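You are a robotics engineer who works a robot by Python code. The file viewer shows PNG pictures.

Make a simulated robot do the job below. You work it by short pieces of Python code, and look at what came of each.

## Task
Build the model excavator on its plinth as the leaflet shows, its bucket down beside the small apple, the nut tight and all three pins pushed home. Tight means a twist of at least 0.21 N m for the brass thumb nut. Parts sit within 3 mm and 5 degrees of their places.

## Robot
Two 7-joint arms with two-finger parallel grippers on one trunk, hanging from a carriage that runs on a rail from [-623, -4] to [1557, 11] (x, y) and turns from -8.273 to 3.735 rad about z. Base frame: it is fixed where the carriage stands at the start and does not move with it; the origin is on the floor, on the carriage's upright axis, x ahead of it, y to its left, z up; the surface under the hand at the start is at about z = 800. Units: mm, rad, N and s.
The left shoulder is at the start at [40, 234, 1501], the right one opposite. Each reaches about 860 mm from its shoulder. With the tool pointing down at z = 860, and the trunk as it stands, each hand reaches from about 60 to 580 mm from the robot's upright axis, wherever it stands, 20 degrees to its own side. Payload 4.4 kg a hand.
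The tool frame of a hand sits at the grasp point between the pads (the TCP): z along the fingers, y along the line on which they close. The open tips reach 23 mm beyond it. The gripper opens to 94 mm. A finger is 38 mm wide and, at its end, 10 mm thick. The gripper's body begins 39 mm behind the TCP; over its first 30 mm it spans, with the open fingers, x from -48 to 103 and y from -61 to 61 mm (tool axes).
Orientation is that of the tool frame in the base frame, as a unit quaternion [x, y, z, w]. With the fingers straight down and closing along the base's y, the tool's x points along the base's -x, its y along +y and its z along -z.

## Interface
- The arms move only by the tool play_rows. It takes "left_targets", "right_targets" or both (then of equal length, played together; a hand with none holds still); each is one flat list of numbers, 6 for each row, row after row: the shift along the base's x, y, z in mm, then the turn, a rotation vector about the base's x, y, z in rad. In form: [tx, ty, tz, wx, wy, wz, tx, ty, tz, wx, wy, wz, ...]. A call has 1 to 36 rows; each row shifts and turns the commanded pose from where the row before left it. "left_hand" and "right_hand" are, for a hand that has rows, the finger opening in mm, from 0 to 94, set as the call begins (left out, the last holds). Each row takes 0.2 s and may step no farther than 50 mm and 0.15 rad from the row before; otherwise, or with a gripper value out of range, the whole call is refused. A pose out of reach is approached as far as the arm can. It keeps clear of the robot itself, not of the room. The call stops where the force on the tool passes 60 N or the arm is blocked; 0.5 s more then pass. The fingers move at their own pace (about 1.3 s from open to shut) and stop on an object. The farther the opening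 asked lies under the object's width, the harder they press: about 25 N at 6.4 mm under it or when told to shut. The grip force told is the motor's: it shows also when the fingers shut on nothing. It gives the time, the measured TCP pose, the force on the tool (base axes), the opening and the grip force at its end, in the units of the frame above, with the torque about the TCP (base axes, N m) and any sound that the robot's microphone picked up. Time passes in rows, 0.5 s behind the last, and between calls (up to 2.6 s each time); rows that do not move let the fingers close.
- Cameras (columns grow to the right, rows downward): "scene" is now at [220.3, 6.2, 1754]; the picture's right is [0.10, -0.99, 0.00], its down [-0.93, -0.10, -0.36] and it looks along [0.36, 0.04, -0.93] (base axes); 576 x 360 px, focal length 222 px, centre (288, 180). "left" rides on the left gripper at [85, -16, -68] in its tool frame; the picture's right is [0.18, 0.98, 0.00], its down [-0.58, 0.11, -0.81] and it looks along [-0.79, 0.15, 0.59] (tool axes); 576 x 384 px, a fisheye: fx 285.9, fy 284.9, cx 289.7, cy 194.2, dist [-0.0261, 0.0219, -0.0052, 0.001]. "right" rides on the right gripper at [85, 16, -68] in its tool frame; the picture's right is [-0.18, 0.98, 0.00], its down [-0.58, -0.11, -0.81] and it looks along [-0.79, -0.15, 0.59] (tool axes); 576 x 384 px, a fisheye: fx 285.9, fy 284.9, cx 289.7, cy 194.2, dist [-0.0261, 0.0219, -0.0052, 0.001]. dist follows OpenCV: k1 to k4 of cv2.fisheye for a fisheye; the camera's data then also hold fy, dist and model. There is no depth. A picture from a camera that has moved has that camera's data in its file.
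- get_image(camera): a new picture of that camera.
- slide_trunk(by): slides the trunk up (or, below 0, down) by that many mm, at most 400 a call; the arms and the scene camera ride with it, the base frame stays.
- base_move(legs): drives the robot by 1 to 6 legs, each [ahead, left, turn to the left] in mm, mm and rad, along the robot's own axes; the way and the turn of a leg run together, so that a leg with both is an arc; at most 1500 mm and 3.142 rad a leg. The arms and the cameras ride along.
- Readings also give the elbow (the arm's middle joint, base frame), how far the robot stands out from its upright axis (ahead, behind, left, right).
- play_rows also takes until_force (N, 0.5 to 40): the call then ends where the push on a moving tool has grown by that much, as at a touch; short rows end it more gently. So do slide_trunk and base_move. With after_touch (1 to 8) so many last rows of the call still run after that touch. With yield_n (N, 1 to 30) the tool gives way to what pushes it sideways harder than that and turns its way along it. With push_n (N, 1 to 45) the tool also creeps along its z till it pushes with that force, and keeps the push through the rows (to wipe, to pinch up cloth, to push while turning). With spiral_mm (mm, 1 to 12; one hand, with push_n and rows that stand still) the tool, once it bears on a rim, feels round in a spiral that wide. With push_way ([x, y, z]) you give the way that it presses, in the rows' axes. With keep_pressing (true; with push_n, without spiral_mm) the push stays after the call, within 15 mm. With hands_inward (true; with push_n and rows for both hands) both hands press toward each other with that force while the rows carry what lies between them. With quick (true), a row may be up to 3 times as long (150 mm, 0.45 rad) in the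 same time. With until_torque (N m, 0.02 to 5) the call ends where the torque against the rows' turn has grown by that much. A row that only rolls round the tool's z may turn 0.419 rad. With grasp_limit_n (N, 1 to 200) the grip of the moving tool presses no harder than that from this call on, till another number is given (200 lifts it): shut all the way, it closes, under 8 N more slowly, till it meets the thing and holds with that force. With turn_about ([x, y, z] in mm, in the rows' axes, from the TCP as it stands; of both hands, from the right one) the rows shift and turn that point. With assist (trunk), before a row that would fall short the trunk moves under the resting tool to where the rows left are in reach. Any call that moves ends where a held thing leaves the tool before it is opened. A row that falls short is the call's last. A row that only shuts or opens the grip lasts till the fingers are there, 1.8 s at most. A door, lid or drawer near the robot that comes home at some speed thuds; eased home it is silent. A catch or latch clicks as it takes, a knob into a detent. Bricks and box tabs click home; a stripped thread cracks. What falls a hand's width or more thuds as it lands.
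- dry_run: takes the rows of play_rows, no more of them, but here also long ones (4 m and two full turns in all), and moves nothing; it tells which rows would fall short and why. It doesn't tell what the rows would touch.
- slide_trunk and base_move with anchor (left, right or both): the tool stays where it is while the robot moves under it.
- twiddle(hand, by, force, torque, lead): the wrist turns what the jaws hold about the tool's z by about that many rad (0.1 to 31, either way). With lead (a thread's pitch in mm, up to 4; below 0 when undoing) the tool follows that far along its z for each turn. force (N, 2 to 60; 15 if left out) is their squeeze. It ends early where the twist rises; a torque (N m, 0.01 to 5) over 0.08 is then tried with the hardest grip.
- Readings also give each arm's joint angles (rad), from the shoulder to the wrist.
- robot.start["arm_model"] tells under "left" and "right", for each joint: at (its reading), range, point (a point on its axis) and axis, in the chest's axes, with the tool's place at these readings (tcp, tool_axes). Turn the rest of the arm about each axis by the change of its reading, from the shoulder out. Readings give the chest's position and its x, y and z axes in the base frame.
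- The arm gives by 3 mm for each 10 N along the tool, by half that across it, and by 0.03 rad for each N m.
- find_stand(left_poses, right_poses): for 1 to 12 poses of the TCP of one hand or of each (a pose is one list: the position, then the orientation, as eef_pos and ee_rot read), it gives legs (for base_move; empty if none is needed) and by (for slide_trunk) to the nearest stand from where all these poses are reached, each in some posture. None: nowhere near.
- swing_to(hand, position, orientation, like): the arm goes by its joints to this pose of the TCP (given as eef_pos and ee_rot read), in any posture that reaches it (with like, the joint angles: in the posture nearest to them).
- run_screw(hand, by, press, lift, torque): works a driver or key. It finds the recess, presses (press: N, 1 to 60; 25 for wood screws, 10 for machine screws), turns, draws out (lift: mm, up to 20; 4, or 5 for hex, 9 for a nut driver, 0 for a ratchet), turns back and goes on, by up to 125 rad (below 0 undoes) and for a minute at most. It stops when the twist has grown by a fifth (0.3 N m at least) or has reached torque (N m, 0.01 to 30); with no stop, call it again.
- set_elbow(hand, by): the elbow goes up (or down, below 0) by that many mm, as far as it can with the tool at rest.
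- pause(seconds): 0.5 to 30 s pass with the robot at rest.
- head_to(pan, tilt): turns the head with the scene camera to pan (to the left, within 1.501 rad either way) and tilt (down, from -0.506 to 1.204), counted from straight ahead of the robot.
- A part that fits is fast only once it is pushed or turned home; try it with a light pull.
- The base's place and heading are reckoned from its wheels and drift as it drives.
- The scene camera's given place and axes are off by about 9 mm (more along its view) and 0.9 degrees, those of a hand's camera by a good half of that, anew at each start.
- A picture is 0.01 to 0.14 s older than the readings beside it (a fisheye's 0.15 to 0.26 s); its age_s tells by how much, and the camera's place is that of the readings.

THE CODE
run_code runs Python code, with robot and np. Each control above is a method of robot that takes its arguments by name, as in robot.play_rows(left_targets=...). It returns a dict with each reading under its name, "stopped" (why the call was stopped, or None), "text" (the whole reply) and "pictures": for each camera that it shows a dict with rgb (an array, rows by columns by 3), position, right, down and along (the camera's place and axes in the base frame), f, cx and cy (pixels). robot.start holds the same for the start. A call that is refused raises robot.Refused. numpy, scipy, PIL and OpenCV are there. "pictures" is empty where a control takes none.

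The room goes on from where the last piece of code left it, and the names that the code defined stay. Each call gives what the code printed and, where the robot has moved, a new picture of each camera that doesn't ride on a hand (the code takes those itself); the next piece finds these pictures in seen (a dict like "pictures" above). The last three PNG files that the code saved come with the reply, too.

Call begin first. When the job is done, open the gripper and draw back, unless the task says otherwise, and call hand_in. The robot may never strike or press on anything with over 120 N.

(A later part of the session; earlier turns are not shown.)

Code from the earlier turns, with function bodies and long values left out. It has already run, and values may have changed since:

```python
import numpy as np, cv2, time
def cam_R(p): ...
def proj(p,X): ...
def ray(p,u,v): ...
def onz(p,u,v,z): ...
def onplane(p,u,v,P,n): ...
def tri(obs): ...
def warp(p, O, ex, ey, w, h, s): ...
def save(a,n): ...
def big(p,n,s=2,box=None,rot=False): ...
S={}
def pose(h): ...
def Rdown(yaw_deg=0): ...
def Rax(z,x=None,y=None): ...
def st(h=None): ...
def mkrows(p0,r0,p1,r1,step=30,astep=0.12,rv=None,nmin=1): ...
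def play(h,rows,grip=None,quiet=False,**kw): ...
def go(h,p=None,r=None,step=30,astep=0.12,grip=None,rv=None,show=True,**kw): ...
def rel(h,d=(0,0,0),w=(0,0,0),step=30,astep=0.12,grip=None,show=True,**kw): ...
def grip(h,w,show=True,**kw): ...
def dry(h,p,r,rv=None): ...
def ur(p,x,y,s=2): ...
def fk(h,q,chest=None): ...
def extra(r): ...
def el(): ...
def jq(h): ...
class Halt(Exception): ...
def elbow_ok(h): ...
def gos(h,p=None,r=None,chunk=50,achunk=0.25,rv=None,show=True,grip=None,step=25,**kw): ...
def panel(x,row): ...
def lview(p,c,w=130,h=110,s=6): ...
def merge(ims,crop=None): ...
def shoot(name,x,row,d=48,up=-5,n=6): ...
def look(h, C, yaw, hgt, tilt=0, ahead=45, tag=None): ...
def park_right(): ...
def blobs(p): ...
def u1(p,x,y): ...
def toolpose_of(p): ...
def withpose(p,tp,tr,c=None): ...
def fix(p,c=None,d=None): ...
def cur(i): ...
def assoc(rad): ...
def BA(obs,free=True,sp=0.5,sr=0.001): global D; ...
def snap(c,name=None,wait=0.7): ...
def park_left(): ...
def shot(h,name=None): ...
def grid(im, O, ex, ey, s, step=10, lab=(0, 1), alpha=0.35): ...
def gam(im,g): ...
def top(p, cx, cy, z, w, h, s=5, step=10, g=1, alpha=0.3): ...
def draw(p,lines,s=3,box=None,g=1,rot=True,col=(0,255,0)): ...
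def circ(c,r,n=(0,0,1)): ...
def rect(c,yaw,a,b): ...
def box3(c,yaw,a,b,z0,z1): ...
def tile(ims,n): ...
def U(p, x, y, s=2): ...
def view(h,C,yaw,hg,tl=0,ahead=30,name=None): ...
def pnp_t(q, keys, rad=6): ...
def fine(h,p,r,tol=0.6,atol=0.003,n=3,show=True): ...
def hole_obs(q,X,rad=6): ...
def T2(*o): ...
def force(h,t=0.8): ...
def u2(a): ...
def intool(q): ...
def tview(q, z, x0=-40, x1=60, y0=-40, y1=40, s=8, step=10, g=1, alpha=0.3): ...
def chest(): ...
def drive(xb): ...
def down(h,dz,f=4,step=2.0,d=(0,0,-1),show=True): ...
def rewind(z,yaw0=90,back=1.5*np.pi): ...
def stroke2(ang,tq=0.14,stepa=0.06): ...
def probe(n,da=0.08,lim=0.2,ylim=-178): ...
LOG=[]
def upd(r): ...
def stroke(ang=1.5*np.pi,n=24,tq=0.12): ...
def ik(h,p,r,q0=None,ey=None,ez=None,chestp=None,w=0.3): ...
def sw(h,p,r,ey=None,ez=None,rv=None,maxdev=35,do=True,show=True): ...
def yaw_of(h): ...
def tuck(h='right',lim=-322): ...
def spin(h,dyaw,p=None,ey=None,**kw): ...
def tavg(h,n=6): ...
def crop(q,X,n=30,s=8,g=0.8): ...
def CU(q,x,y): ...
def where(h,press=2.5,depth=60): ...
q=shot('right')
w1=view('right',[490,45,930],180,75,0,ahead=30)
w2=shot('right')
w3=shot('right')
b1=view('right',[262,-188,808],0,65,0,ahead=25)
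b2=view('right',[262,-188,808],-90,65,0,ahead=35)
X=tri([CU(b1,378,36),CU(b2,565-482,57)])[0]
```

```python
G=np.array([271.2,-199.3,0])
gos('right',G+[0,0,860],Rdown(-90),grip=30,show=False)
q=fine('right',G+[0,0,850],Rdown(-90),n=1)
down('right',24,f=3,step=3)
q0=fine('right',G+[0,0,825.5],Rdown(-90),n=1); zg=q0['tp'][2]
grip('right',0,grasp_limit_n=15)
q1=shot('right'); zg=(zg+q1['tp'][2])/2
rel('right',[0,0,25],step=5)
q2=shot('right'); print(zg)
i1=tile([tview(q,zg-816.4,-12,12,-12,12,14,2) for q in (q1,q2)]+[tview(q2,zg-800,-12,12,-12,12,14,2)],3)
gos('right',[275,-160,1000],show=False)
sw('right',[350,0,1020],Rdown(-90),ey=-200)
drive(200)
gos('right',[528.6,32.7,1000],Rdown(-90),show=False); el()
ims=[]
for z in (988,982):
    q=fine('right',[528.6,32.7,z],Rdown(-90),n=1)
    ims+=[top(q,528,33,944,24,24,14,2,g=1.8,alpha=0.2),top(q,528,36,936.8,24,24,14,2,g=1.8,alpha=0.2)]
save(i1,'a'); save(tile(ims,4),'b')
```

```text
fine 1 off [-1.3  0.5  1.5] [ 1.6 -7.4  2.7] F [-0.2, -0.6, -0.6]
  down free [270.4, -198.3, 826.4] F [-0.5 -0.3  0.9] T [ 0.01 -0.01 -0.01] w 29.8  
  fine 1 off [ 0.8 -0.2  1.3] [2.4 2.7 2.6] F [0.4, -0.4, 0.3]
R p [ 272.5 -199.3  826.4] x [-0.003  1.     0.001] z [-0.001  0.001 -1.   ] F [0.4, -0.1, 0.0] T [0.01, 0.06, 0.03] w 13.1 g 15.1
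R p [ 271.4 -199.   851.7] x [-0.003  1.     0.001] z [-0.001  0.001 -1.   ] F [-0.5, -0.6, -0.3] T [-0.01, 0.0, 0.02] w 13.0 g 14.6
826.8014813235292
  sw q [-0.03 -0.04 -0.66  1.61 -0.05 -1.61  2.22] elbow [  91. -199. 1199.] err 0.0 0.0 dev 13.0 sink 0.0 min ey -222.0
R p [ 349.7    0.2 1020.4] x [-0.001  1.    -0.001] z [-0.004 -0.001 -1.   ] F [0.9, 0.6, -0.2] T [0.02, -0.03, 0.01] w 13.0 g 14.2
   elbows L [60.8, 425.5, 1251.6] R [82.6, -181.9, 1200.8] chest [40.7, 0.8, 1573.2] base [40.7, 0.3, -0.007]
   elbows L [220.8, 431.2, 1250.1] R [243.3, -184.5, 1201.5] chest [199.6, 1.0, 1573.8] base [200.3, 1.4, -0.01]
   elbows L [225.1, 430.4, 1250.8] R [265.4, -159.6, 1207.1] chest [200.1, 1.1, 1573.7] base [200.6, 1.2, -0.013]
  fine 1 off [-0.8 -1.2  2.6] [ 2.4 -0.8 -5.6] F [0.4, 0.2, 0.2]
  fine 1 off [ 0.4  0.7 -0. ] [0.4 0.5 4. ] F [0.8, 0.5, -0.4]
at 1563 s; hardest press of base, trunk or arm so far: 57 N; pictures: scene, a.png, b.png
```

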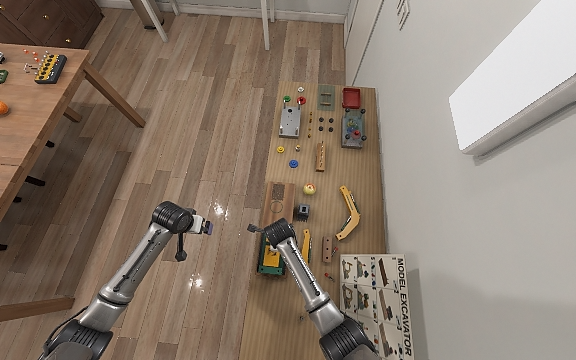

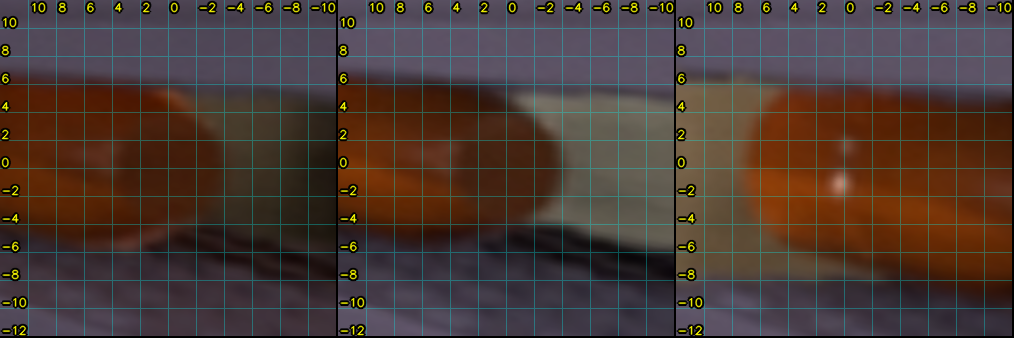

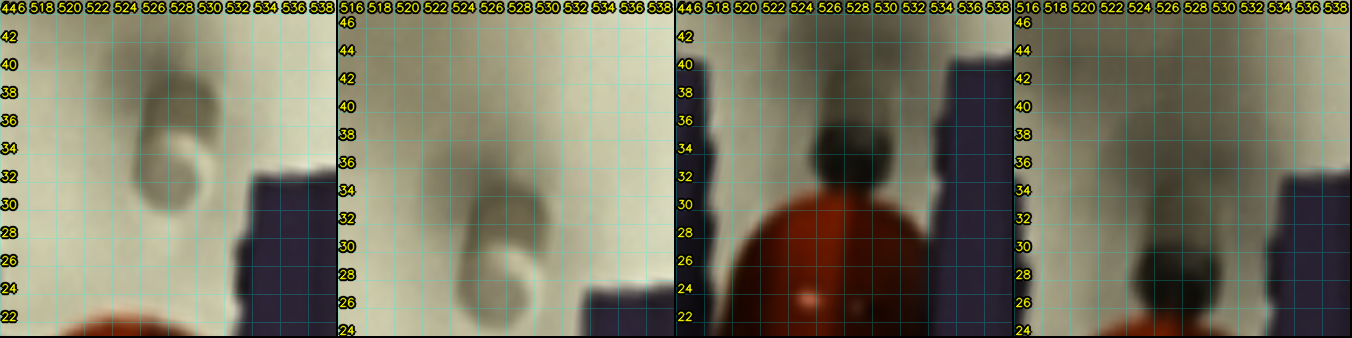

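```python
rel('right',[-0.5,0,0],show=False)
s=down('right',8,f=3,step=1)
q=shot('right'); print(q['tp'])
s=down('right',13,f=5,step=0.6)
q=shot('right'); print(q['tp']); big(q,'b',4,(230,90,390,240),rot=True)
```

```text
down free [528.2, 34.0, 976.3] F [ 0.5  0.3 -0.8] T [0.01 0.02 0.  ] w 13.0  
[528.198  33.406 975.829]
  !! heard: snap, pop
  down STOP [528.8, 32.8, 964.6] F [-0.4 -0.2  0.9] T [-0.02  0.02 -0.02] w 13.0 ['heard: snap, pop'] 
[528.195  32.694 964.469]
at 1572 s; hardest press of base, trunk or arm so far: 57 N; pictures: scene, b.png
```

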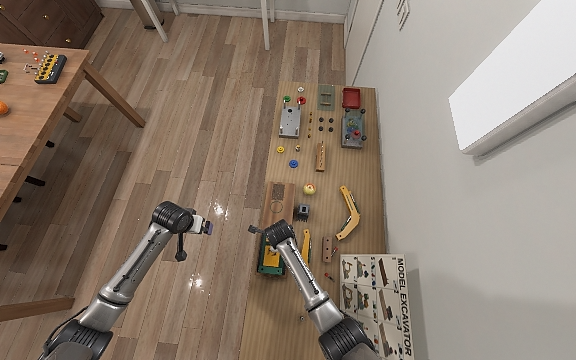

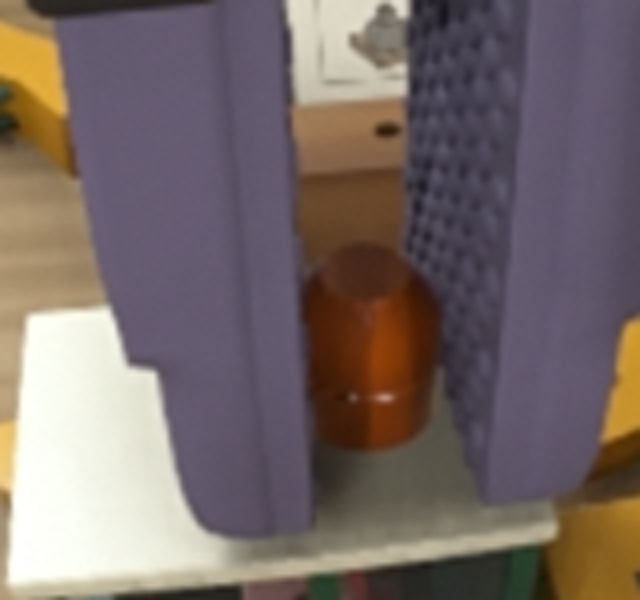

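```python
for i in range(4):
    r=play('right',[[0,0,-0.6,0,0,0]]); F,T=force('right'); print(F,T,S['right_eef_pos'])
    if F[2]>4: break
```

```text
[ 0.  -1.1  0.8] [-0.06  0.02  0.02] [528.8, 32.8, 964.6]
[-1.  -2.1  2.9] [-0.06 -0.01 -0.03] [528.9, 33.2, 964.6]
[-0.3 -1.6  3.2] [-0.07  0.04  0.03] [528.9, 33.3, 964.6]
[ 0.9 -1.6  5.2] [-0.04  0.01  0.04] [528.8, 33.0, 964.5]
at 1577 s; hardest press of base, trunk or arm so far: 57 N; pictures: scene
```

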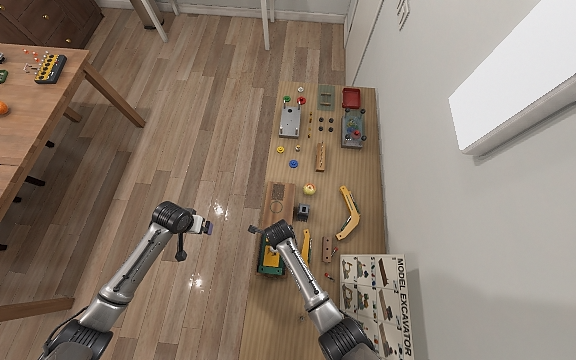

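```python
rel('right',[0,-0.3,0],show=False)
for i in range(6):
    r=play('right',[[0,0,0.6,0,0,0]]); F,T,_=tavg('right',2); print(F,T,S['right_eef_pos'])
    if F[2]<-1.8: break
```

```text
[ 0.85 -0.6   2.6 ] [-0.025 -0.015 -0.015] [528.7, 32.7, 964.5]
[ 0.   -0.4   3.45] [-0.005  0.015  0.   ] [528.8, 32.7, 964.5]
[-0.6  -0.25  2.55] [ 0.     0.005 -0.035] [528.8, 32.7, 964.5]
[-0.1   0.35  0.6 ] [ 0.025 -0.005 -0.01 ] [528.4, 33.1, 965.0]
[-0.25  0.6   0.05] [ 0.    -0.015  0.02 ] [528.3, 33.7, 965.5]
[-0.05 -0.05 -0.15] [0.015 0.    0.01 ] [528.7, 33.4, 964.5]
at 1587 s; hardest press of base, trunk or arm so far: 57 N; pictures: scene
```

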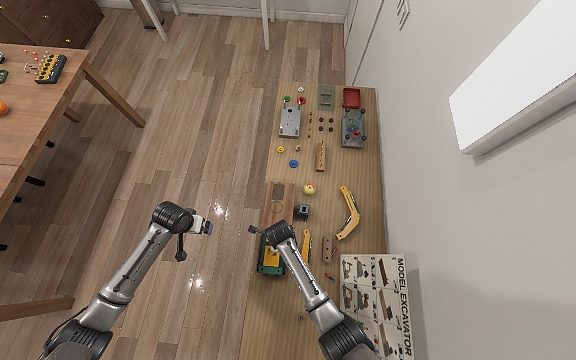

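```python
for i in range(4):
    r=play('right',[[0,0,1.0,0,0,0]]); F,T,_=tavg('right',2); print(F,T,S['right_eef_pos'])
    if F[2]<-2: break
if F[2]>=-2:
    print('loose; down again')
    n0=len(LOG)
    for i in range(14):
        r=play('right',[[0,0,-0.6,0,0,0]]); F,T,_=tavg('right',1); print(F,T,S['right_eef_pos'])
        if F[2]>3 or len(LOG)>n0: break
```

```text
[-0.05 -0.2  -0.4 ] [ 0.015  0.015 -0.015] [526.2, 34.0, 966.8]
[-0.2   0.    0.25] [0.    0.005 0.005] [526.2, 34.0, 966.8]
[-0.65 -0.15 -0.35] [ 0.025  0.    -0.005] [528.1, 32.9, 968.1]
[-0.45  0.25 -0.2 ] [-0.01   0.015  0.   ] [528.3, 32.9, 969.0]
loose; down again
[ 0.4 -0.4  0. ] [ 0.    0.02 -0.05] [528.3, 32.9, 969.0]
[-0.5 -0.4 -0.3] [-0.01 -0.01 -0.01] [528.1, 34.3, 967.4]
[-1.  -0.1 -0.6] [-0.03  0.   -0.02] [528.4, 34.6, 967.1]
[-0.3  0.   0.5] [-0.01  0.    0.05] [528.4, 34.6, 967.1]
[-0.4 -0.7 -0.3] [ 0.01  0.06 -0.01] [529.0, 34.5, 967.1]
[ 0.4 -0.5  0.3] [ 0.01  0.04 -0.01] [529.0, 34.5, 967.1]
[-0.8  0.3 -0.2] [-0.01  0.03  0.01] [527.8, 34.2, 965.5]
[ 0.1  0.1 -0.5] [0.01 0.   0.01] [527.8, 34.3, 965.5]
[-0.4  0.3 -0.5] [ 0.   -0.02  0.01] [529.1, 34.0, 964.4]
[ 0.  -0.2  4. ] [-0.02  0.   -0.02] [529.2, 33.9, 964.2]
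at 1604 s; hardest press of base, trunk or arm so far: 57 N; pictures: scene
```

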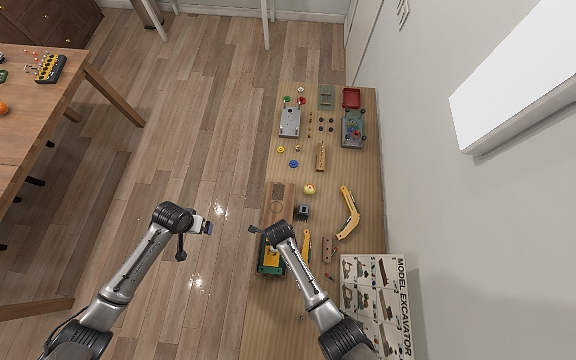

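```python
n0=len(LOG)
for i in range(10):
    r=play('right',[[0,0,-0.5,0,0,0]]); F,T,_=tavg('right',1); print(F,T,S['right_eef_pos'])
    if F[2]>10 or len(LOG)>n0: break
q=shot('right'); big(q,'b',4,(230,90,390,240),rot=True)
```

```text
[-0.6 -0.5  3.3] [-0.01  0.01  0.01] [529.2, 33.9, 964.2]
[-0.8  0.4  3.6] [-0.02  0.02 -0.01] [529.3, 33.8, 964.2]
[-1.5 -0.5  5.5] [0.01 0.05 0.03] [529.4, 33.7, 964.1]
[-0.9 -0.8  6. ] [0.   0.03 0.01] [529.4, 33.8, 964.1]
[-2.7 -2.2  8.3] [ 0.01  0.08 -0.03] [529.4, 33.2, 964.0]
[-2.  -1.2  8.5] [0.   0.06 0.01] [529.4, 33.2, 964.0]
[-3.2 -2.6 11.1] [-0.01  0.06  0.01] [529.6, 33.3, 963.9]
at 1612 s; hardest press of base, trunk or arm so far: 57 N; pictures: scene, b.png
```

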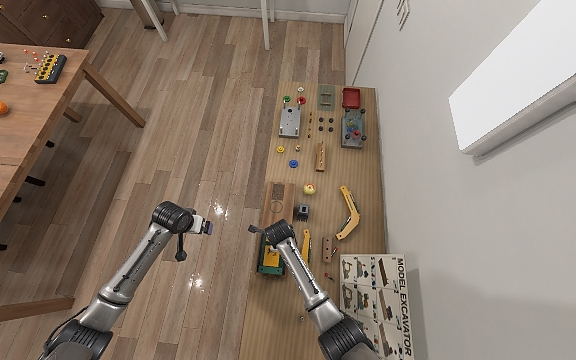

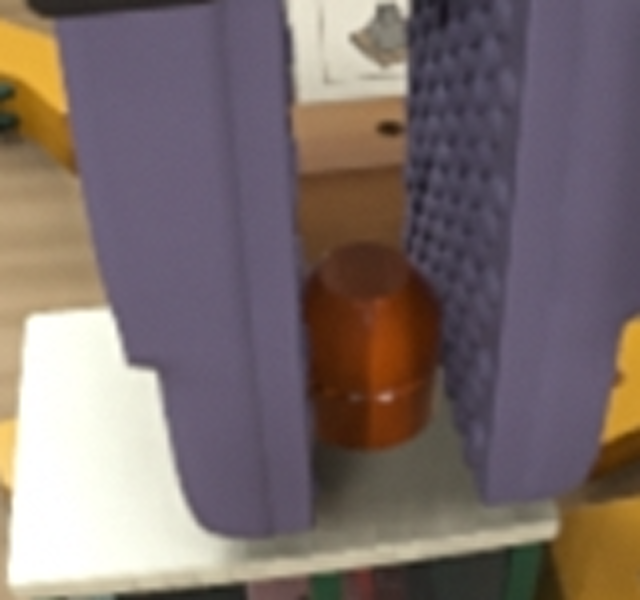

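```python
rel('right',[0,0,3.0],show=False); print(force('right'))
grip('right',26)
rel('right',[0,0,28],step=7,show=False)
q=shot('right'); i0=crop(q,[528.5,33,945],30,6)
grip('right',0,grasp_limit_n=200)
q=fine('right',[528.5,33,983],Rdown(-90),n=1)
s=down('right',10,f=6,step=0.6)
q=shot('right'); print(q['tp'])
save(i0,'a')
```

```text
(array([-1.5, -0.1,  2.9]), array([ 0.02, -0.04,  0.03]))
R p [530.4  34.  964.3] x [-0.003  1.     0.003] z [-0.003  0.003 -1.   ] F [0.7, -0.6, 0.4] T [0.01, -0.02, 0.02] w 26.2 g 0.1
R p [529.7  33.7 991.6] x [-0.003  1.     0.003] z [-0.003  0.003 -1.   ] F [-0.6, 0.3, 1.0] T [-0.01, 0.04, 0.0] w 0.1 g 19.5
  fine 1 off [-1.2  0.   0.5] [-6.5 -1.5  3.3] F [0.3, 0.2, -0.8]
  down STOP [527.3, 34.6, 977.0] F [-0.5  1.6  1. ] T [-0.01  0.02  0.01] w 0.1  
[528.132  34.151 977.352]
at 1624 s; hardest press of base, trunk or arm so far: 57 N; pictures: scene, a.png
```

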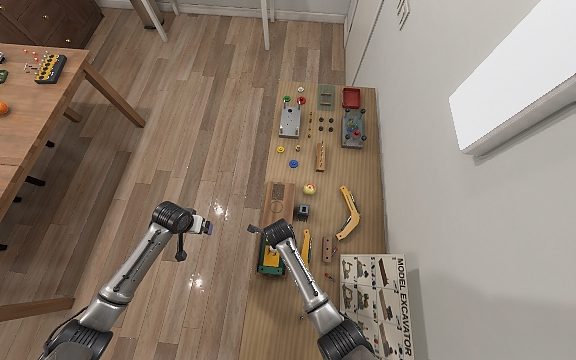

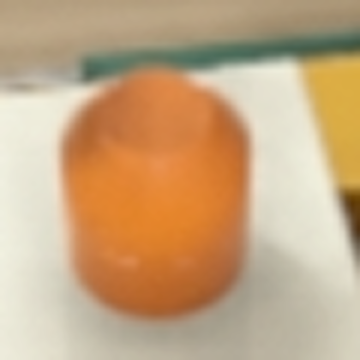

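```python
rel('right',[0,0,6],show=False)
grip('right',26,show=False)
q=fine('right',[528.5,33,983],Rdown(-90),n=1)
down('right',18,f=3,step=2)
q=fine('right',[528.6,33.1,965],Rdown(-90),n=1)
grip('right',0,grasp_limit_n=10); print(force('right'))
rel('right',[0,0,20],step=2); print(force('right'))
q=shot('right'); print(q['tp'])
save(tile([top(q,528,33,944.4,24,24,14,2,g=1.8,alpha=0.2),tview(q,965-817.2+800-936.8+17.2-0.6,-12,12,-12,12,14,2),tview(q,965-937.2,-12,12,-12,12,14,2)],3),'b')
```

```text
fine 1 off [ 0.5 -0.9  0.3] [ 1.4  2.1 -4.5] F [-0.1, -0.2, 0.1]
  down free [528.4, 32.4, 963.9] F [0.1 0.2 0.1] T [-0.02  0.   -0.01] w 26.0  
  fine 1 off [ 0.4 -0.9  0.6] [1.6 2.2 4. ] F [0.6, 0.3, 0.4]
R p [529.   32.9 965.9] x [-0.003  1.     0.001] z [-0.001  0.001 -1.   ] F [-0.1, 0.7, -0.5] T [-0.03, 0.02, 0.01] w 13.2 g 8.4
(array([-0.8, -0.4,  0.8]), array([-0.01, -0.02,  0.03]))
R p [530.1  33.5 986.1] x [-0.003  1.     0.001] z [-0.001  0.001 -1.   ] F [-0.6, 0.3, -0.5] T [0.01, 0.04, 0.0] w 13.3 g 8.0
(array([-0.1, -0.1, -0.4]), array([-0.03,  0.02, -0.02]))
[529.624  33.189 985.805]
at 1638 s; hardest press of base, trunk or arm so far: 57 N; pictures: scene, b.png
```

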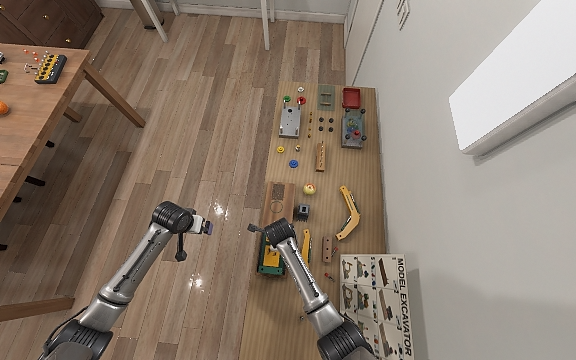

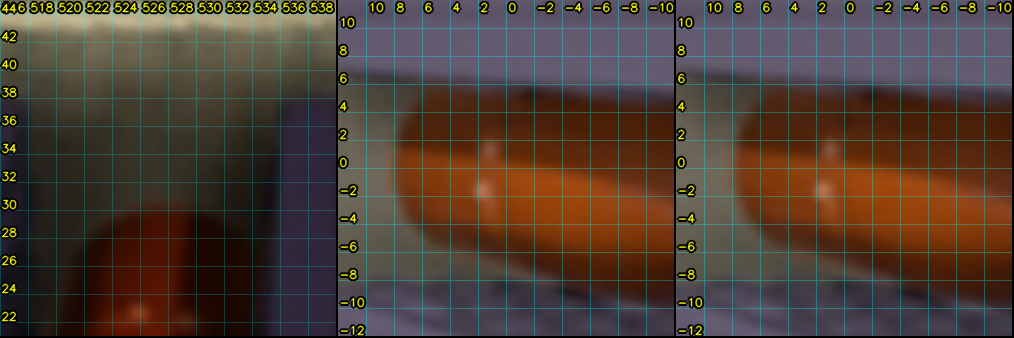

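```python
q=fine('right',[528.8,32.4,977],Rdown(-90),n=2)
s=down('right',q['tp'][2]-968.3,f=3,step=0.7)
if not s:
    grip('right',26)
    rel('right',[0,0,24],step=7,show=False)
    q=shot('right'); i0=crop(q,[528.5,33,945],30,6)
    grip('right',0,grasp_limit_n=200,show=False)
    q=fine('right',[528.5,33,984],Rdown(-90),n=1)
    s=down('right',10,f=6,step=0.6)
    save(i0,'a')
```

```text
fine 2 off [ 0.1 -0.8 -0.7] [ 2.2  0.9 -4.5] F [0.7, -0.3, -0.1]
  down free [528.7, 31.6, 970.0] F [-0.2 -0.7 -0.1] T [ 0.02 -0.04 -0.01] w 13.3  
R p [528.9  31.5 969.7] x [0.006 1.    0.003] z [ 0.     0.003 -1.   ] F [-0.3, 0.5, 0.8] T [-0.01, -0.02, -0.03] w 26.3 g 0.1
  fine 1 off [-0.5  0.3  2.7] [-3.4  0.9 -0.9] F [0.4, 0.9, 0.4]
  down STOP [528.2, 31.9, 977.7] F [ 0.2 -0.1  0.1] T [ 0.   -0.01  0.04] w 0.0
at 1655 s; hardest press of base, trunk or arm so far: 57 N; pictures: scene, a.png
```

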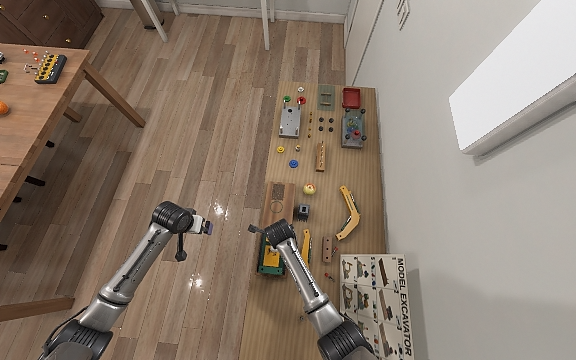

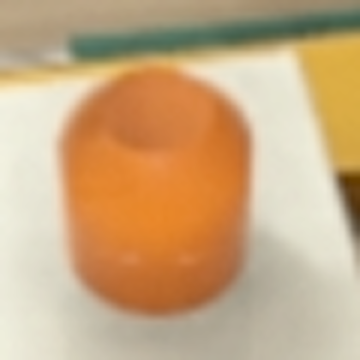

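```python
n0=len(LOG)
for i in range(10):
    r=play('right',[[0,0,-0.5,0,0,0]]); F,T=force('right',0.6)
    if F[2]>7 or len(LOG)>n0: break
print(F,S['right_eef_pos'])
for d in [(0,0.8),(0.8,0),(0,-0.8),(0,-0.8),(-0.8,0),(-0.8,0),(0,0.8),(0,0.8),(0.8,-0.8)]:
    if len(LOG)>n0: break
    play('right',[[d[0],d[1],0,0,0,0]]); F,T=force('right',0.6); print(d,F,S['right_eef_pos'])
```

```text
[-1.4 -1.2  8.9] [528.7, 32.2, 977.5]
(0, 0.8) [-2.  -2.1  8.5] [528.0, 31.8, 976.9]
(0.8, 0) [-3.7 -3.2  9.3] [528.2, 31.6, 976.8]
(0, -0.8) [-3.4 -0.9  8.9] [528.3, 31.5, 976.8]
(0, -0.8) [-4.2 -0.1  8.9] [528.6, 32.1, 977.5]
(-0.8, 0) [-2.7 -0.7  8.6] [528.4, 32.2, 977.5]
(-0.8, 0) [-1.6 -0.2  7.9] [528.2, 32.1, 977.5]
(0, 0.8) [ 0.1 -1.4  8.8] [528.1, 32.4, 977.5]
(0, 0.8) [-1.  -1.3  7.5] [528.1, 32.4, 977.5]
(0.8, -0.8) [-2.5 -1.4  7.5] [528.3, 32.2, 977.5]
at 1670 s; hardest press of base, trunk or arm so far: 57 N; pictures: scene
```

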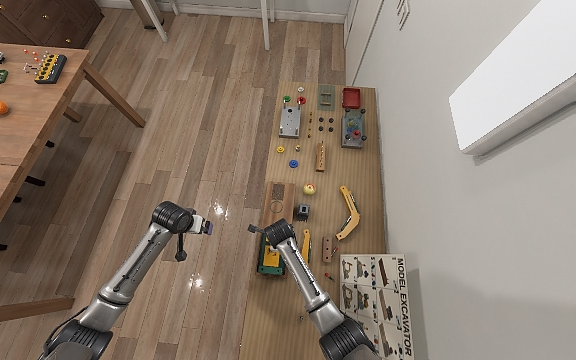

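```python
rel('right',[0,0,30],step=5,show=False)
gos('right',[480,-40,1015],grip=30,show=False)
drive(40)
G=np.array([257.7,-79.8,0])
gos('right',G+[0,0,890],Rdown(-90),show=False); el()
q=fine('right',G+[0,0,870],Rdown(-90),n=1) if False else None
go('right',G+[0,0,868],Rdown(-90),show=False,until_force=3,step=8)
q=fine('right',G+[0,0,868],Rdown(-90),n=1)
save(tile([top(q,258,-80,828,24,24,14,2,g=1,alpha=0.2),top(q,258,-76,800,24,24,14,2,g=1,alpha=0.2)],2),'a')
```

```text
elbows L [62.9, 427.9, 1252.9] R [46.9, -218.6, 1198.5] chest [43.3, 0.5, 1573.0] base [40.4, 1.5, -0.011]
   elbows L [62.6, 428.7, 1251.1] R [12.6, -243.0, 1204.3] chest [42.8, 0.8, 1573.3] base [39.9, 1.4, -0.011]
  fine 1 off [0.1 0.3 1. ] [ 3.  -3.4 -1.1] F [-0.7, 0.7, -0.4]
at 1681 s; hardest press of base, trunk or arm so far: 57 N; pictures: scene, a.png
```

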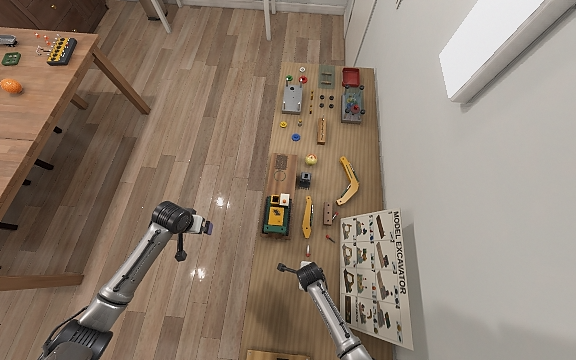

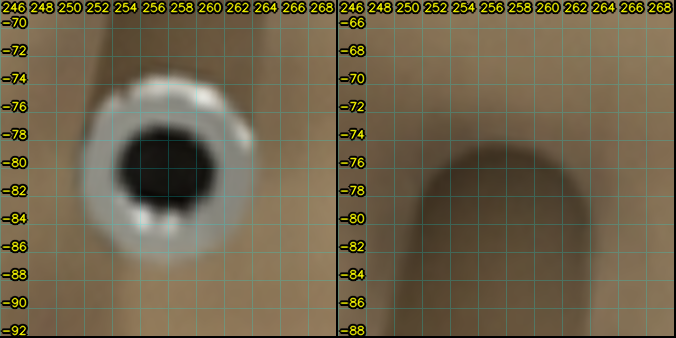

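```python
G=np.array([257.9,-80.2,0])
down('right',35,f=3,step=3)
q0=fine('right',G+[0,0,833],Rdown(-90),n=2); zg=q0['tp'][2]
grip('right',0,grasp_limit_n=12)
q1=shot('right'); zg=(zg+q1['tp'][2])/2
rel('right',[0,0,25],step=5)
q2=shot('right'); print(zg)
i1=tile([tview(q,zg-828,-12,12,-12,12,14,2) for q in (q1,q2)]+[tview(q2,zg-800,-12,12,-12,12,14,2)],3)
gos('right',[260,-80,1010],show=False)
sw('right',[300,30,1010],Rdown(-90),ey=-200)
drive(190)
gos('right',[450,48.2,1000],Rdown(-90),show=False); el()
ims=[]
for z in (988,980):
    q=fine('right',[450,48.2,z],Rdown(-90),n=1)
    ims+=[top(q,450,48,927.5,24,24,14,2,g=0.8,alpha=0.2),top(q,450,50,912.5,24,24,14,2,g=0.8,alpha=0.2)]
save(i1,'a'); save(tile(ims,4),'b')
```

```text
down free [259.1, -79.4, 833.1] F [-0.1  0.3  0.4] T [0.01 0.   0.03] w 30.0  
  fine 2 off [-0.3  0.5  1. ] [ 2.8  5.5 -0.9] F [0.2, 0.3, 0.5]
R p [257.5 -79.1 834.2] x [-0.006  1.    -0.006] z [-0.006 -0.006 -1.   ] F [0.3, 0.0, -0.2] T [-0.04, -0.01, 0.0] w 11.8 g 12.2
R p [256.9 -79.9 858.2] x [-0.006  1.    -0.006] z [-0.006 -0.006 -1.   ] F [0.2, -0.3, -0.4] T [-0.03, 0.0, 0.0] w 11.8 g 12.3
833.730431865423
  sw q [-0.09 -0.04 -0.79  1.62 -0.09 -1.59  2.34] elbow [  69. -199. 1198.] err 0.0 0.0 dev 4.0 sink 3.0 min ey -256.0
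R p [ 300.2   30.1 1010.2] x [0.003 1.    0.   ] z [ 0.  0. -1.] F [-0.4, -0.6, 0.2] T [0.03, -0.02, -0.05] w 11.8 g 12.0
   elbows L [66.1, 430.0, 1252.9] R [72.4, -203.2, 1198.9] chest [43.1, 0.6, 1572.5] base [46.9, -1.8, -0.004]
   elbows L [212.8, 430.4, 1252.6] R [220.0, -205.3, 1196.1] chest [189.1, 1.9, 1572.4] base [187.4, 4.6, -0.006]
   elbows L [212.6, 430.0, 1250.1] R [227.8, -189.3, 1202.5] chest [191.3, 1.6, 1572.0] base [187.9, 4.6, -0.006]
  fine 1 off [ 0.8 -0.7  1.6] [ 0.6 -0.7 -1. ] F [1.1, 0.2, -0.2]
  fine 1 off [-0.4  0.2  1.5] [ 2.  -0.9 -0.5] F [0.1, -0.1, -0.3]
at 1704 s; hardest press of base, trunk or arm so far: 57 N; pictures: scene, a.png, b.png
```

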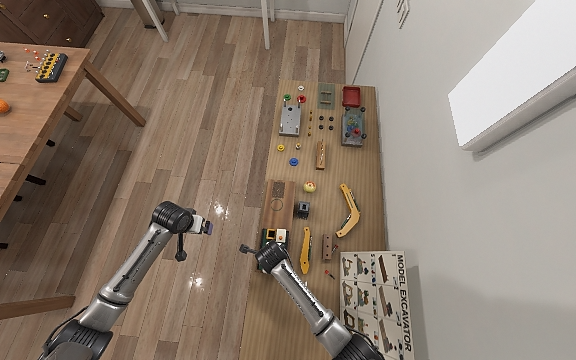

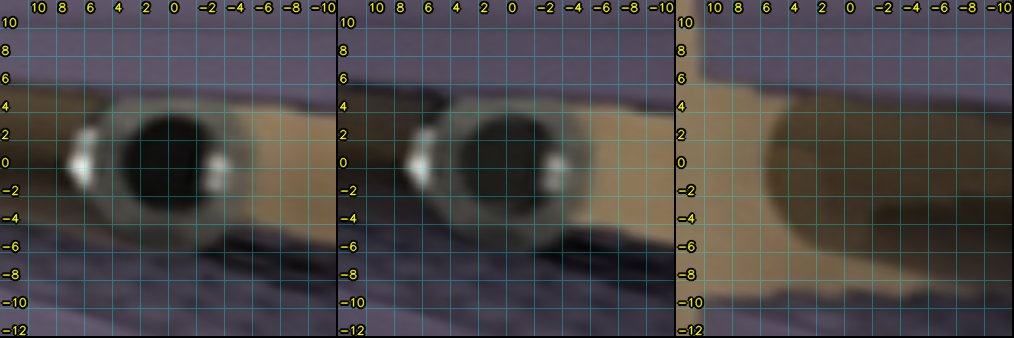

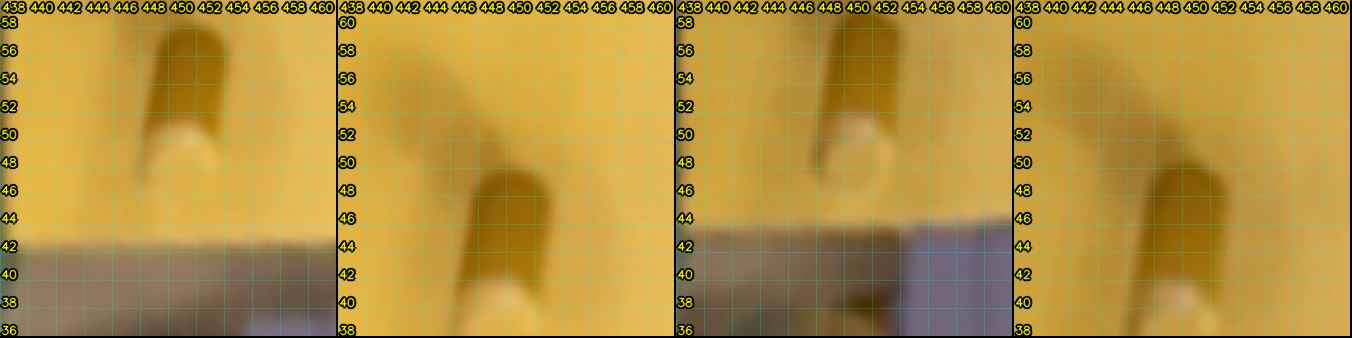

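```python
go('right',[450.4,48.0,966],Rdown(-90),step=5,show=False,until_force=3)
q=fine('right',[450.4,48.0,965],Rdown(-90),n=2)
s=down('right',15,f=3,step=0.8)
n0=len(LOG)
if not s:
    for i in range(16):
        r=play('right',[[0,0,-0.6,0,0,0]]); F,T=force('right',0.6); print(F,T,S['right_eef_pos'])
        if F[2]>6 or len(LOG)>n0: break
```

```text
fine 1 off [-0.2 -0.3  0.5] [ 0.5 -1.8 -0. ] F [0.0, -0.3, -0.8]
  down STOP [449.6, 47.0, 961.6] F [-0.2 -0.6  1.2] T [ 0.   -0.02  0.01] w 11.8
at 1710 s; hardest press of base, trunk or arm so far: 57 N; pictures: scene
```

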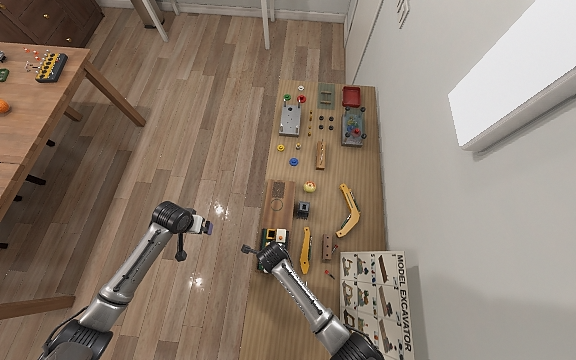

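```python
q=shot('right'); print(q['tp'])
save(tile([top(q,450,50,912.5,24,24,14,2,g=0.7,alpha=0.2),top(q,450,50,q['tp'][2]-33.7,24,24,14,2,g=0.7,alpha=0.2)],2),'b')
```

```text
[449.982  47.125 960.533]
at 1711 s; hardest press of base, trunk or arm so far: 57 N; pictures: scene, b.png
```

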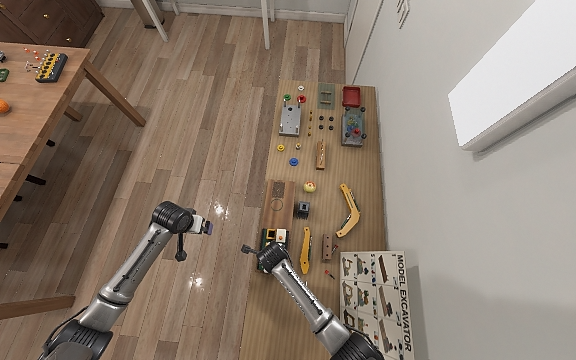

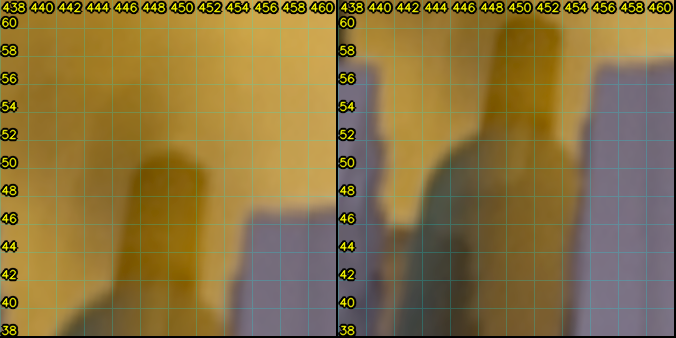

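```python
rel('right',[0,0,0.8],show=False); rel('right',[0.1,1.4,0],show=False)
s=down('right',12,f=4,step=0.8)
n0=len(LOG)
if not s:
    for i in range(16):
        r=play('right',[[0,0,-0.6,0,0,0]]); F,T=force('right',0.6); print(F,T,S['right_eef_pos'])
        if F[2]>6 or len(LOG)>n0: break
```

```text
down free [450.1, 49.8, 950.5] F [-2.3 -2.7 -0.2] T [-0.03  0.03 -0.03] w 11.8  
[-2.3 -1.4  0.3] [-0.03  0.09  0.  ] [450.1, 49.7, 950.4]
[-2.6 -0.3  0.8] [-0.04  0.1  -0.02] [450.1, 49.7, 950.4]
[ 0.6 -0.5 -0.6] [ 0.02 -0.01 -0.03] [450.9, 47.5, 949.8]
[-1.4 -0.5  0.3] [-0.02  0.06  0.03] [450.8, 48.5, 948.3]
[-1.8  0.   1. ] [0.02 0.07 0.02] [450.8, 48.4, 948.3]
[-0.9 -0.6  2.3] [-0.04  0.02  0.  ] [450.7, 48.5, 948.0]
[-0.6  0.   3.4] [-0.03  0.03  0.01] [450.7, 48.5, 948.0]
[-1.5 -0.6  5.4] [-0.05  0.06 -0.04] [450.7, 48.5, 948.0]
[-1.4 -1.3  5.2] [-0.07  0.02 -0.01] [450.7, 48.5, 948.0]
[-1.6 -0.8  7.6] [-0.07  0.02  0.01] [450.7, 48.5, 947.8]
at 1726 s; hardest press of base, trunk or arm so far: 57 N; pictures: scene
```

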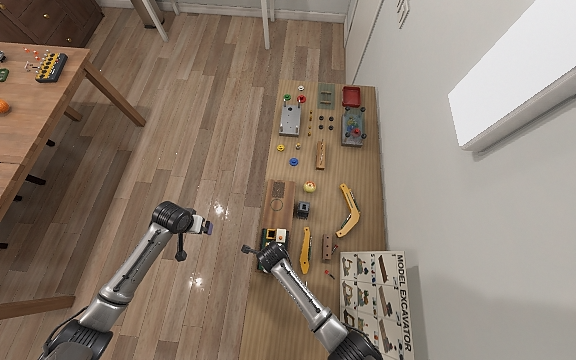

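```python
q=shot('right'); print(q['tp'],(q['tr']*Rdown(-90).inv()).as_rotvec()*1000)
save(tile([top(q,450,50,912.5,24,24,14,2,g=0.7,alpha=0.2),tview(q,5.7,-12,12,-12,12,14,2),tview(q,33.7,-12,12,-12,12,14,2)],3),'b')
save(top(q,470,62,912.5,100,80,8,5,g=0.7),'a')
```

```text
[450.624  48.668 947.243] [ 1.259 -3.228 -2.37 ]
at 1727 s; hardest press of base, trunk or arm so far: 57 N; pictures: scene, b.png, a.png
```

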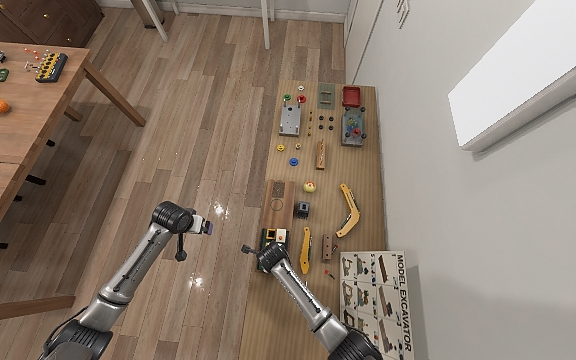

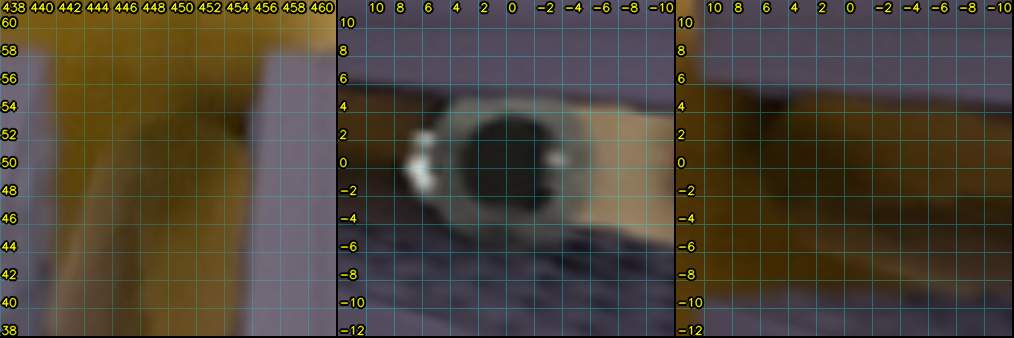

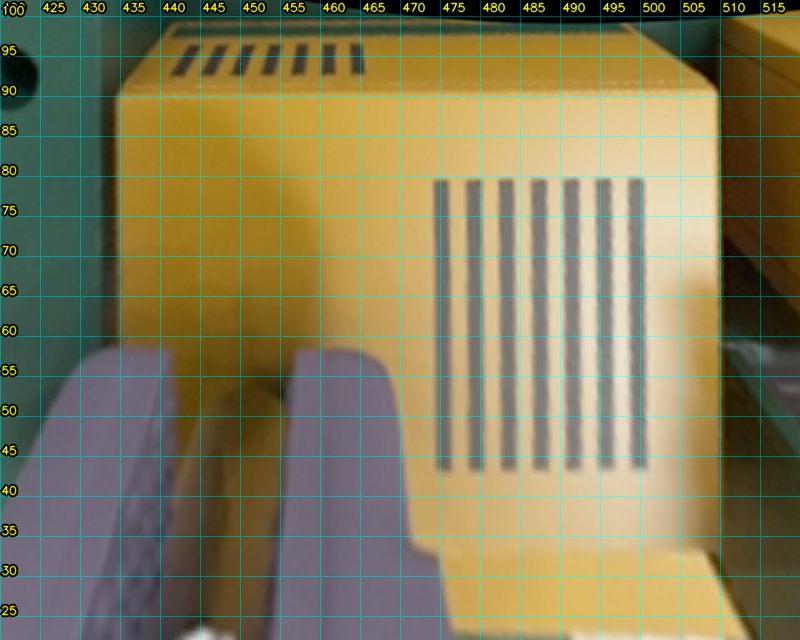

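```python
n0=len(LOG)
for i in range(6):
    r=play('right',[[-0.1,-0.1,-0.6,0,0,0]]); F,T=force('right',0.6); print(F,S['right_eef_pos'])
    if F[2]>11.5 or len(LOG)>n0: break
for i in range(10):
    r=play('right',[[0,0,0.8,0,0,0]]); F,T=force('right',0.6); print('up',F,S['right_eef_pos'])
    if F[2]<-2 or S['right_eef_pos'][2]>950: break
```

```text
[-1.6 -0.4  8.6] [450.7, 48.5, 947.8]
[-2.6 -2.  11.2] [450.7, 48.6, 947.8]
[-2.3 -2.1 11.9] [450.7, 48.6, 947.8]
up [-2.2 -1.5 11.8] [450.7, 48.6, 947.8]
up [-2.3 -0.1  8.1] [450.7, 48.6, 947.8]
up [ 0.1 -0.3  4.7] [450.6, 48.6, 947.8]
up [ 0.4 -1.   5.1] [450.6, 48.6, 947.8]
up [1.2 0.5 2.7] [450.5, 48.6, 947.8]
up [-0.8 -0.1 -0.3] [450.7, 48.6, 946.6]
up [ 0.7 -0.5  0.4] [448.8, 48.3, 947.7]
up [ 0.2 -1.2  0.2] [450.3, 48.0, 948.9]
up [ 0.1 -0.7 -0.3] [451.6, 49.2, 951.0]
at 1739 s; hardest press of base, trunk or arm so far: 57 N; pictures: scene
```

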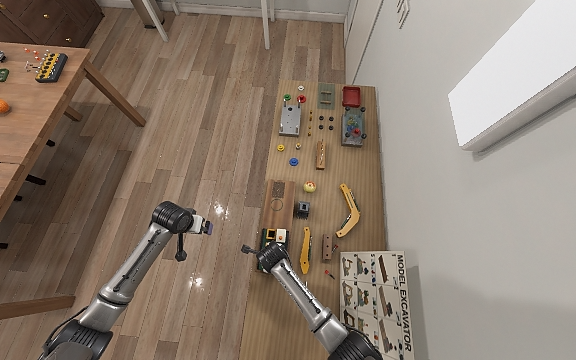

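```python
down('right',6,f=3,step=0.5)
grip('right',26)
rel('right',[0,0,60],step=10,show=False)
spin('right',90,[538.5,33.2,1010],ey=-200)
grip('right',50,show=False)
q=fine('right',[538.5,33.2,985],Rdown(0.1),n=1) if False else None
go('right',[538.5,33.2,985],Rdown(0.1),show=False,until_force=3)
q=fine('right',[538.5,33.2,985],Rdown(0.1),n=1)
save(top(q,538,33,937.2,64,50,10,5,g=1.5),'a')
```

```text
down STOP [450.3, 48.2, 947.2] F [0.9 0.1 0.4] T [-0.01  0.02  0.01] w 11.8  
R p [450.3  48.2 947.2] x [-0.     1.     0.001] z [ 0.004  0.001 -1.   ] F [-0.4, -0.3, 0.4] T [-0.03, 0.0, -0.02] w 25.9 g 0.0
  sw q [ 0.17 -0.03 -0.82  1.43  0.11 -1.56  0.81] elbow [ 312. -201. 1207.] err 0.0 0.0 dev 3.0 sink 1.0 min ey -201.0
R p [ 538.4   33.6 1010.6] x [-1.     0.004  0.002] z [-0.002  0.    -1.   ] F [-0.9, -0.2, 0.7] T [-0.02, -0.03, -0.03] w 25.9 g 0.2
   elbows L [212.6, 430.0, 1250.1] R [311.4, -197.4, 1203.7] chest [191.3, 1.7, 1571.5] base [190.1, 1.9, -0.007]
  fine 1 off [-0.4 -0.5 -0.5] [1.8 2.3 3.1] F [0.1, 0.0, -0.5]
at 1750 s; hardest press of base, trunk or arm so far: 57 N; pictures: scene, a.png
```

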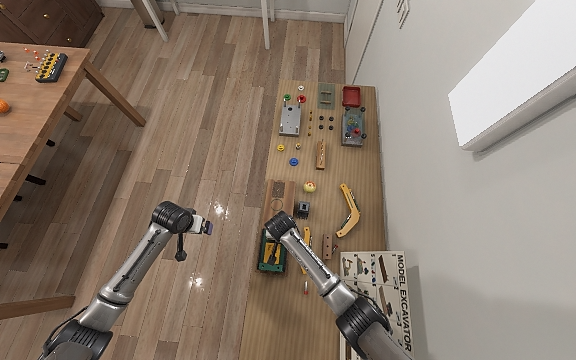

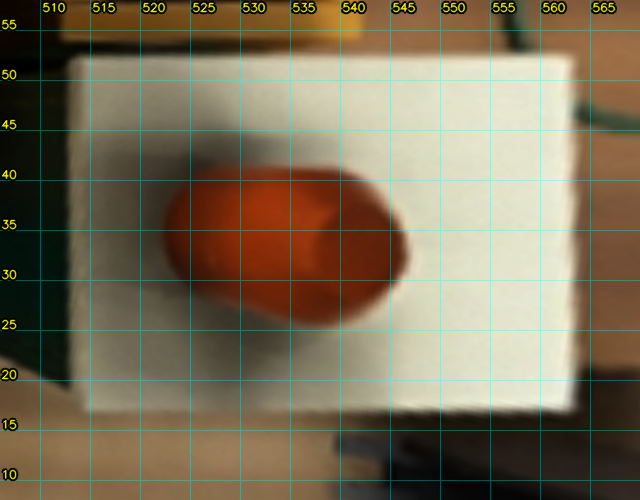

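```python
rel('right',[0.6,1.7,0],show=False)
down('right',32,f=3,step=3)
grip('right',0,grasp_limit_n=10); print(force('right'))
z0=S['right_eef_pos'][2]; n0=len(LOG)
for i in range(5):
    r=play('right',[[0,0,0.6,0,0,0]]); F,T,_=tavg('right',2); print('up',F,S['right_eef_pos'])
    if F[2]<-2.2 or len(LOG)>n0: break
```

```text
down free [537.9, 33.9, 952.6] F [-0.1  0.4 -0.1] T [ 0.   -0.02  0.  ] w 49.9  
R p [538.2  33.8 952.5] x [-1.    -0.006 -0.008] z [ 0.008  0.002 -1.   ] F [0.6, -0.5, 0.1] T [0.01, 0.01, 0.0] w 35.7 g 9.0
(array([0. , 0.2, 0.3]), array([ 0.  , -0.03,  0.03]))
up [-0.05  0.35 -0.45] [537.5, 34.5, 953.8]
up [ 0.6   0.55 -0.15] [537.5, 34.6, 953.8]
up [-0.25 -0.35 -0.3 ] [538.1, 32.9, 955.1]
up [-0.65 -0.05 -0.95] [538.7, 35.8, 956.0]
up [0.05 0.25 0.35] [538.7, 35.8, 955.9]
at 1764 s; hardest press of base, trunk or arm so far: 57 N; pictures: scene
```

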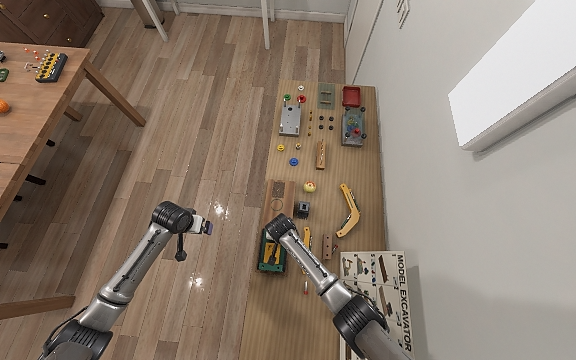

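```python
q=shot('right'); print(q['tp'],(q['tr']*Rdown(0).inv()).as_rotvec()*1000)
n0=len(LOG)
rel('right',[0,-0.7,0],[0,0,-0.003],show=False)
for i in range(12):
    r=play('right',[[0,0,-0.6,0,0,0]]); F,T=force('right',0.6); print(F,T,S['right_eef_pos'])
    if F[2]>7 or len(LOG)>n0: break
```

```text
[539.033  35.117 956.214] [ 1.756 -7.099  5.63 ]
[ 0.3  0.  -0.3] [-0.01  0.03 -0.01] [538.8, 33.5, 956.5]
[ 0.3 -0.1 -0.5] [-0.04 -0.02  0.04] [537.6, 35.2, 954.5]
[-0.2  0.6  0.3] [0.02 0.   0.02] [537.6, 35.2, 954.5]
[-1.7  0.4 -0.5] [-0.02 -0.01  0.  ] [537.4, 33.4, 954.3]
  !! heard: snap
  > None | heard: snap
[0.  0.6 0.5] [ 0.   -0.01 -0.01] [536.9, 34.0, 952.7]
at 1771 s; hardest press of base, trunk or arm so far: 57 N; pictures: scene
```

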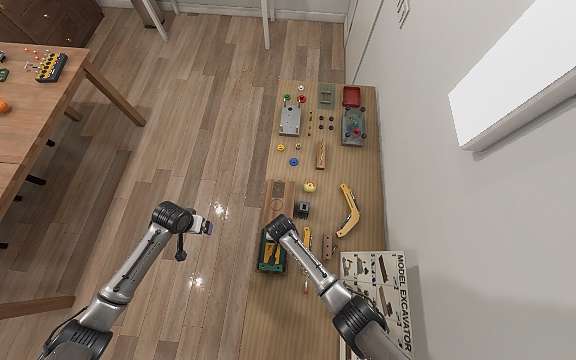

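```python
grip('right',50)
rel('right',[0,0,55],step=10,show=False)
q=shot('right'); i0=top(q,538,33,937.2,64,50,8,5,g=1.5)
grip('right',28,show=False)
gos('right',[450.5,48.5,1000],Rdown(0),show=False)
go('right',[450.5,48.5,975],Rdown(0),show=False,until_force=3)
q=fine('right',[450.5,48.5,975],Rdown(0),n=1)
save(tile([i0,top(q,450,48,941.3,24,24,14,2,g=0.8,alpha=0.2),top(q,448,48,913.3,24,24,14,2,g=0.8,alpha=0.2)],3),'a')
```

```text
R p [536.9  33.9 952.6] x [-1.     0.002 -0.008] z [ 0.008 -0.    -1.   ] F [-0.1, -0.5, 0.5] T [-0.01, 0.0, 0.01] w 50.5 g 0.0
  fine 1 off [-0.6  0.6 -1. ] [ 0.1  0.6 -3.4] F [-0.2, 0.3, -0.2]
at 1781 s; hardest press of base, trunk or arm so far: 57 N; pictures: scene, a.png
```

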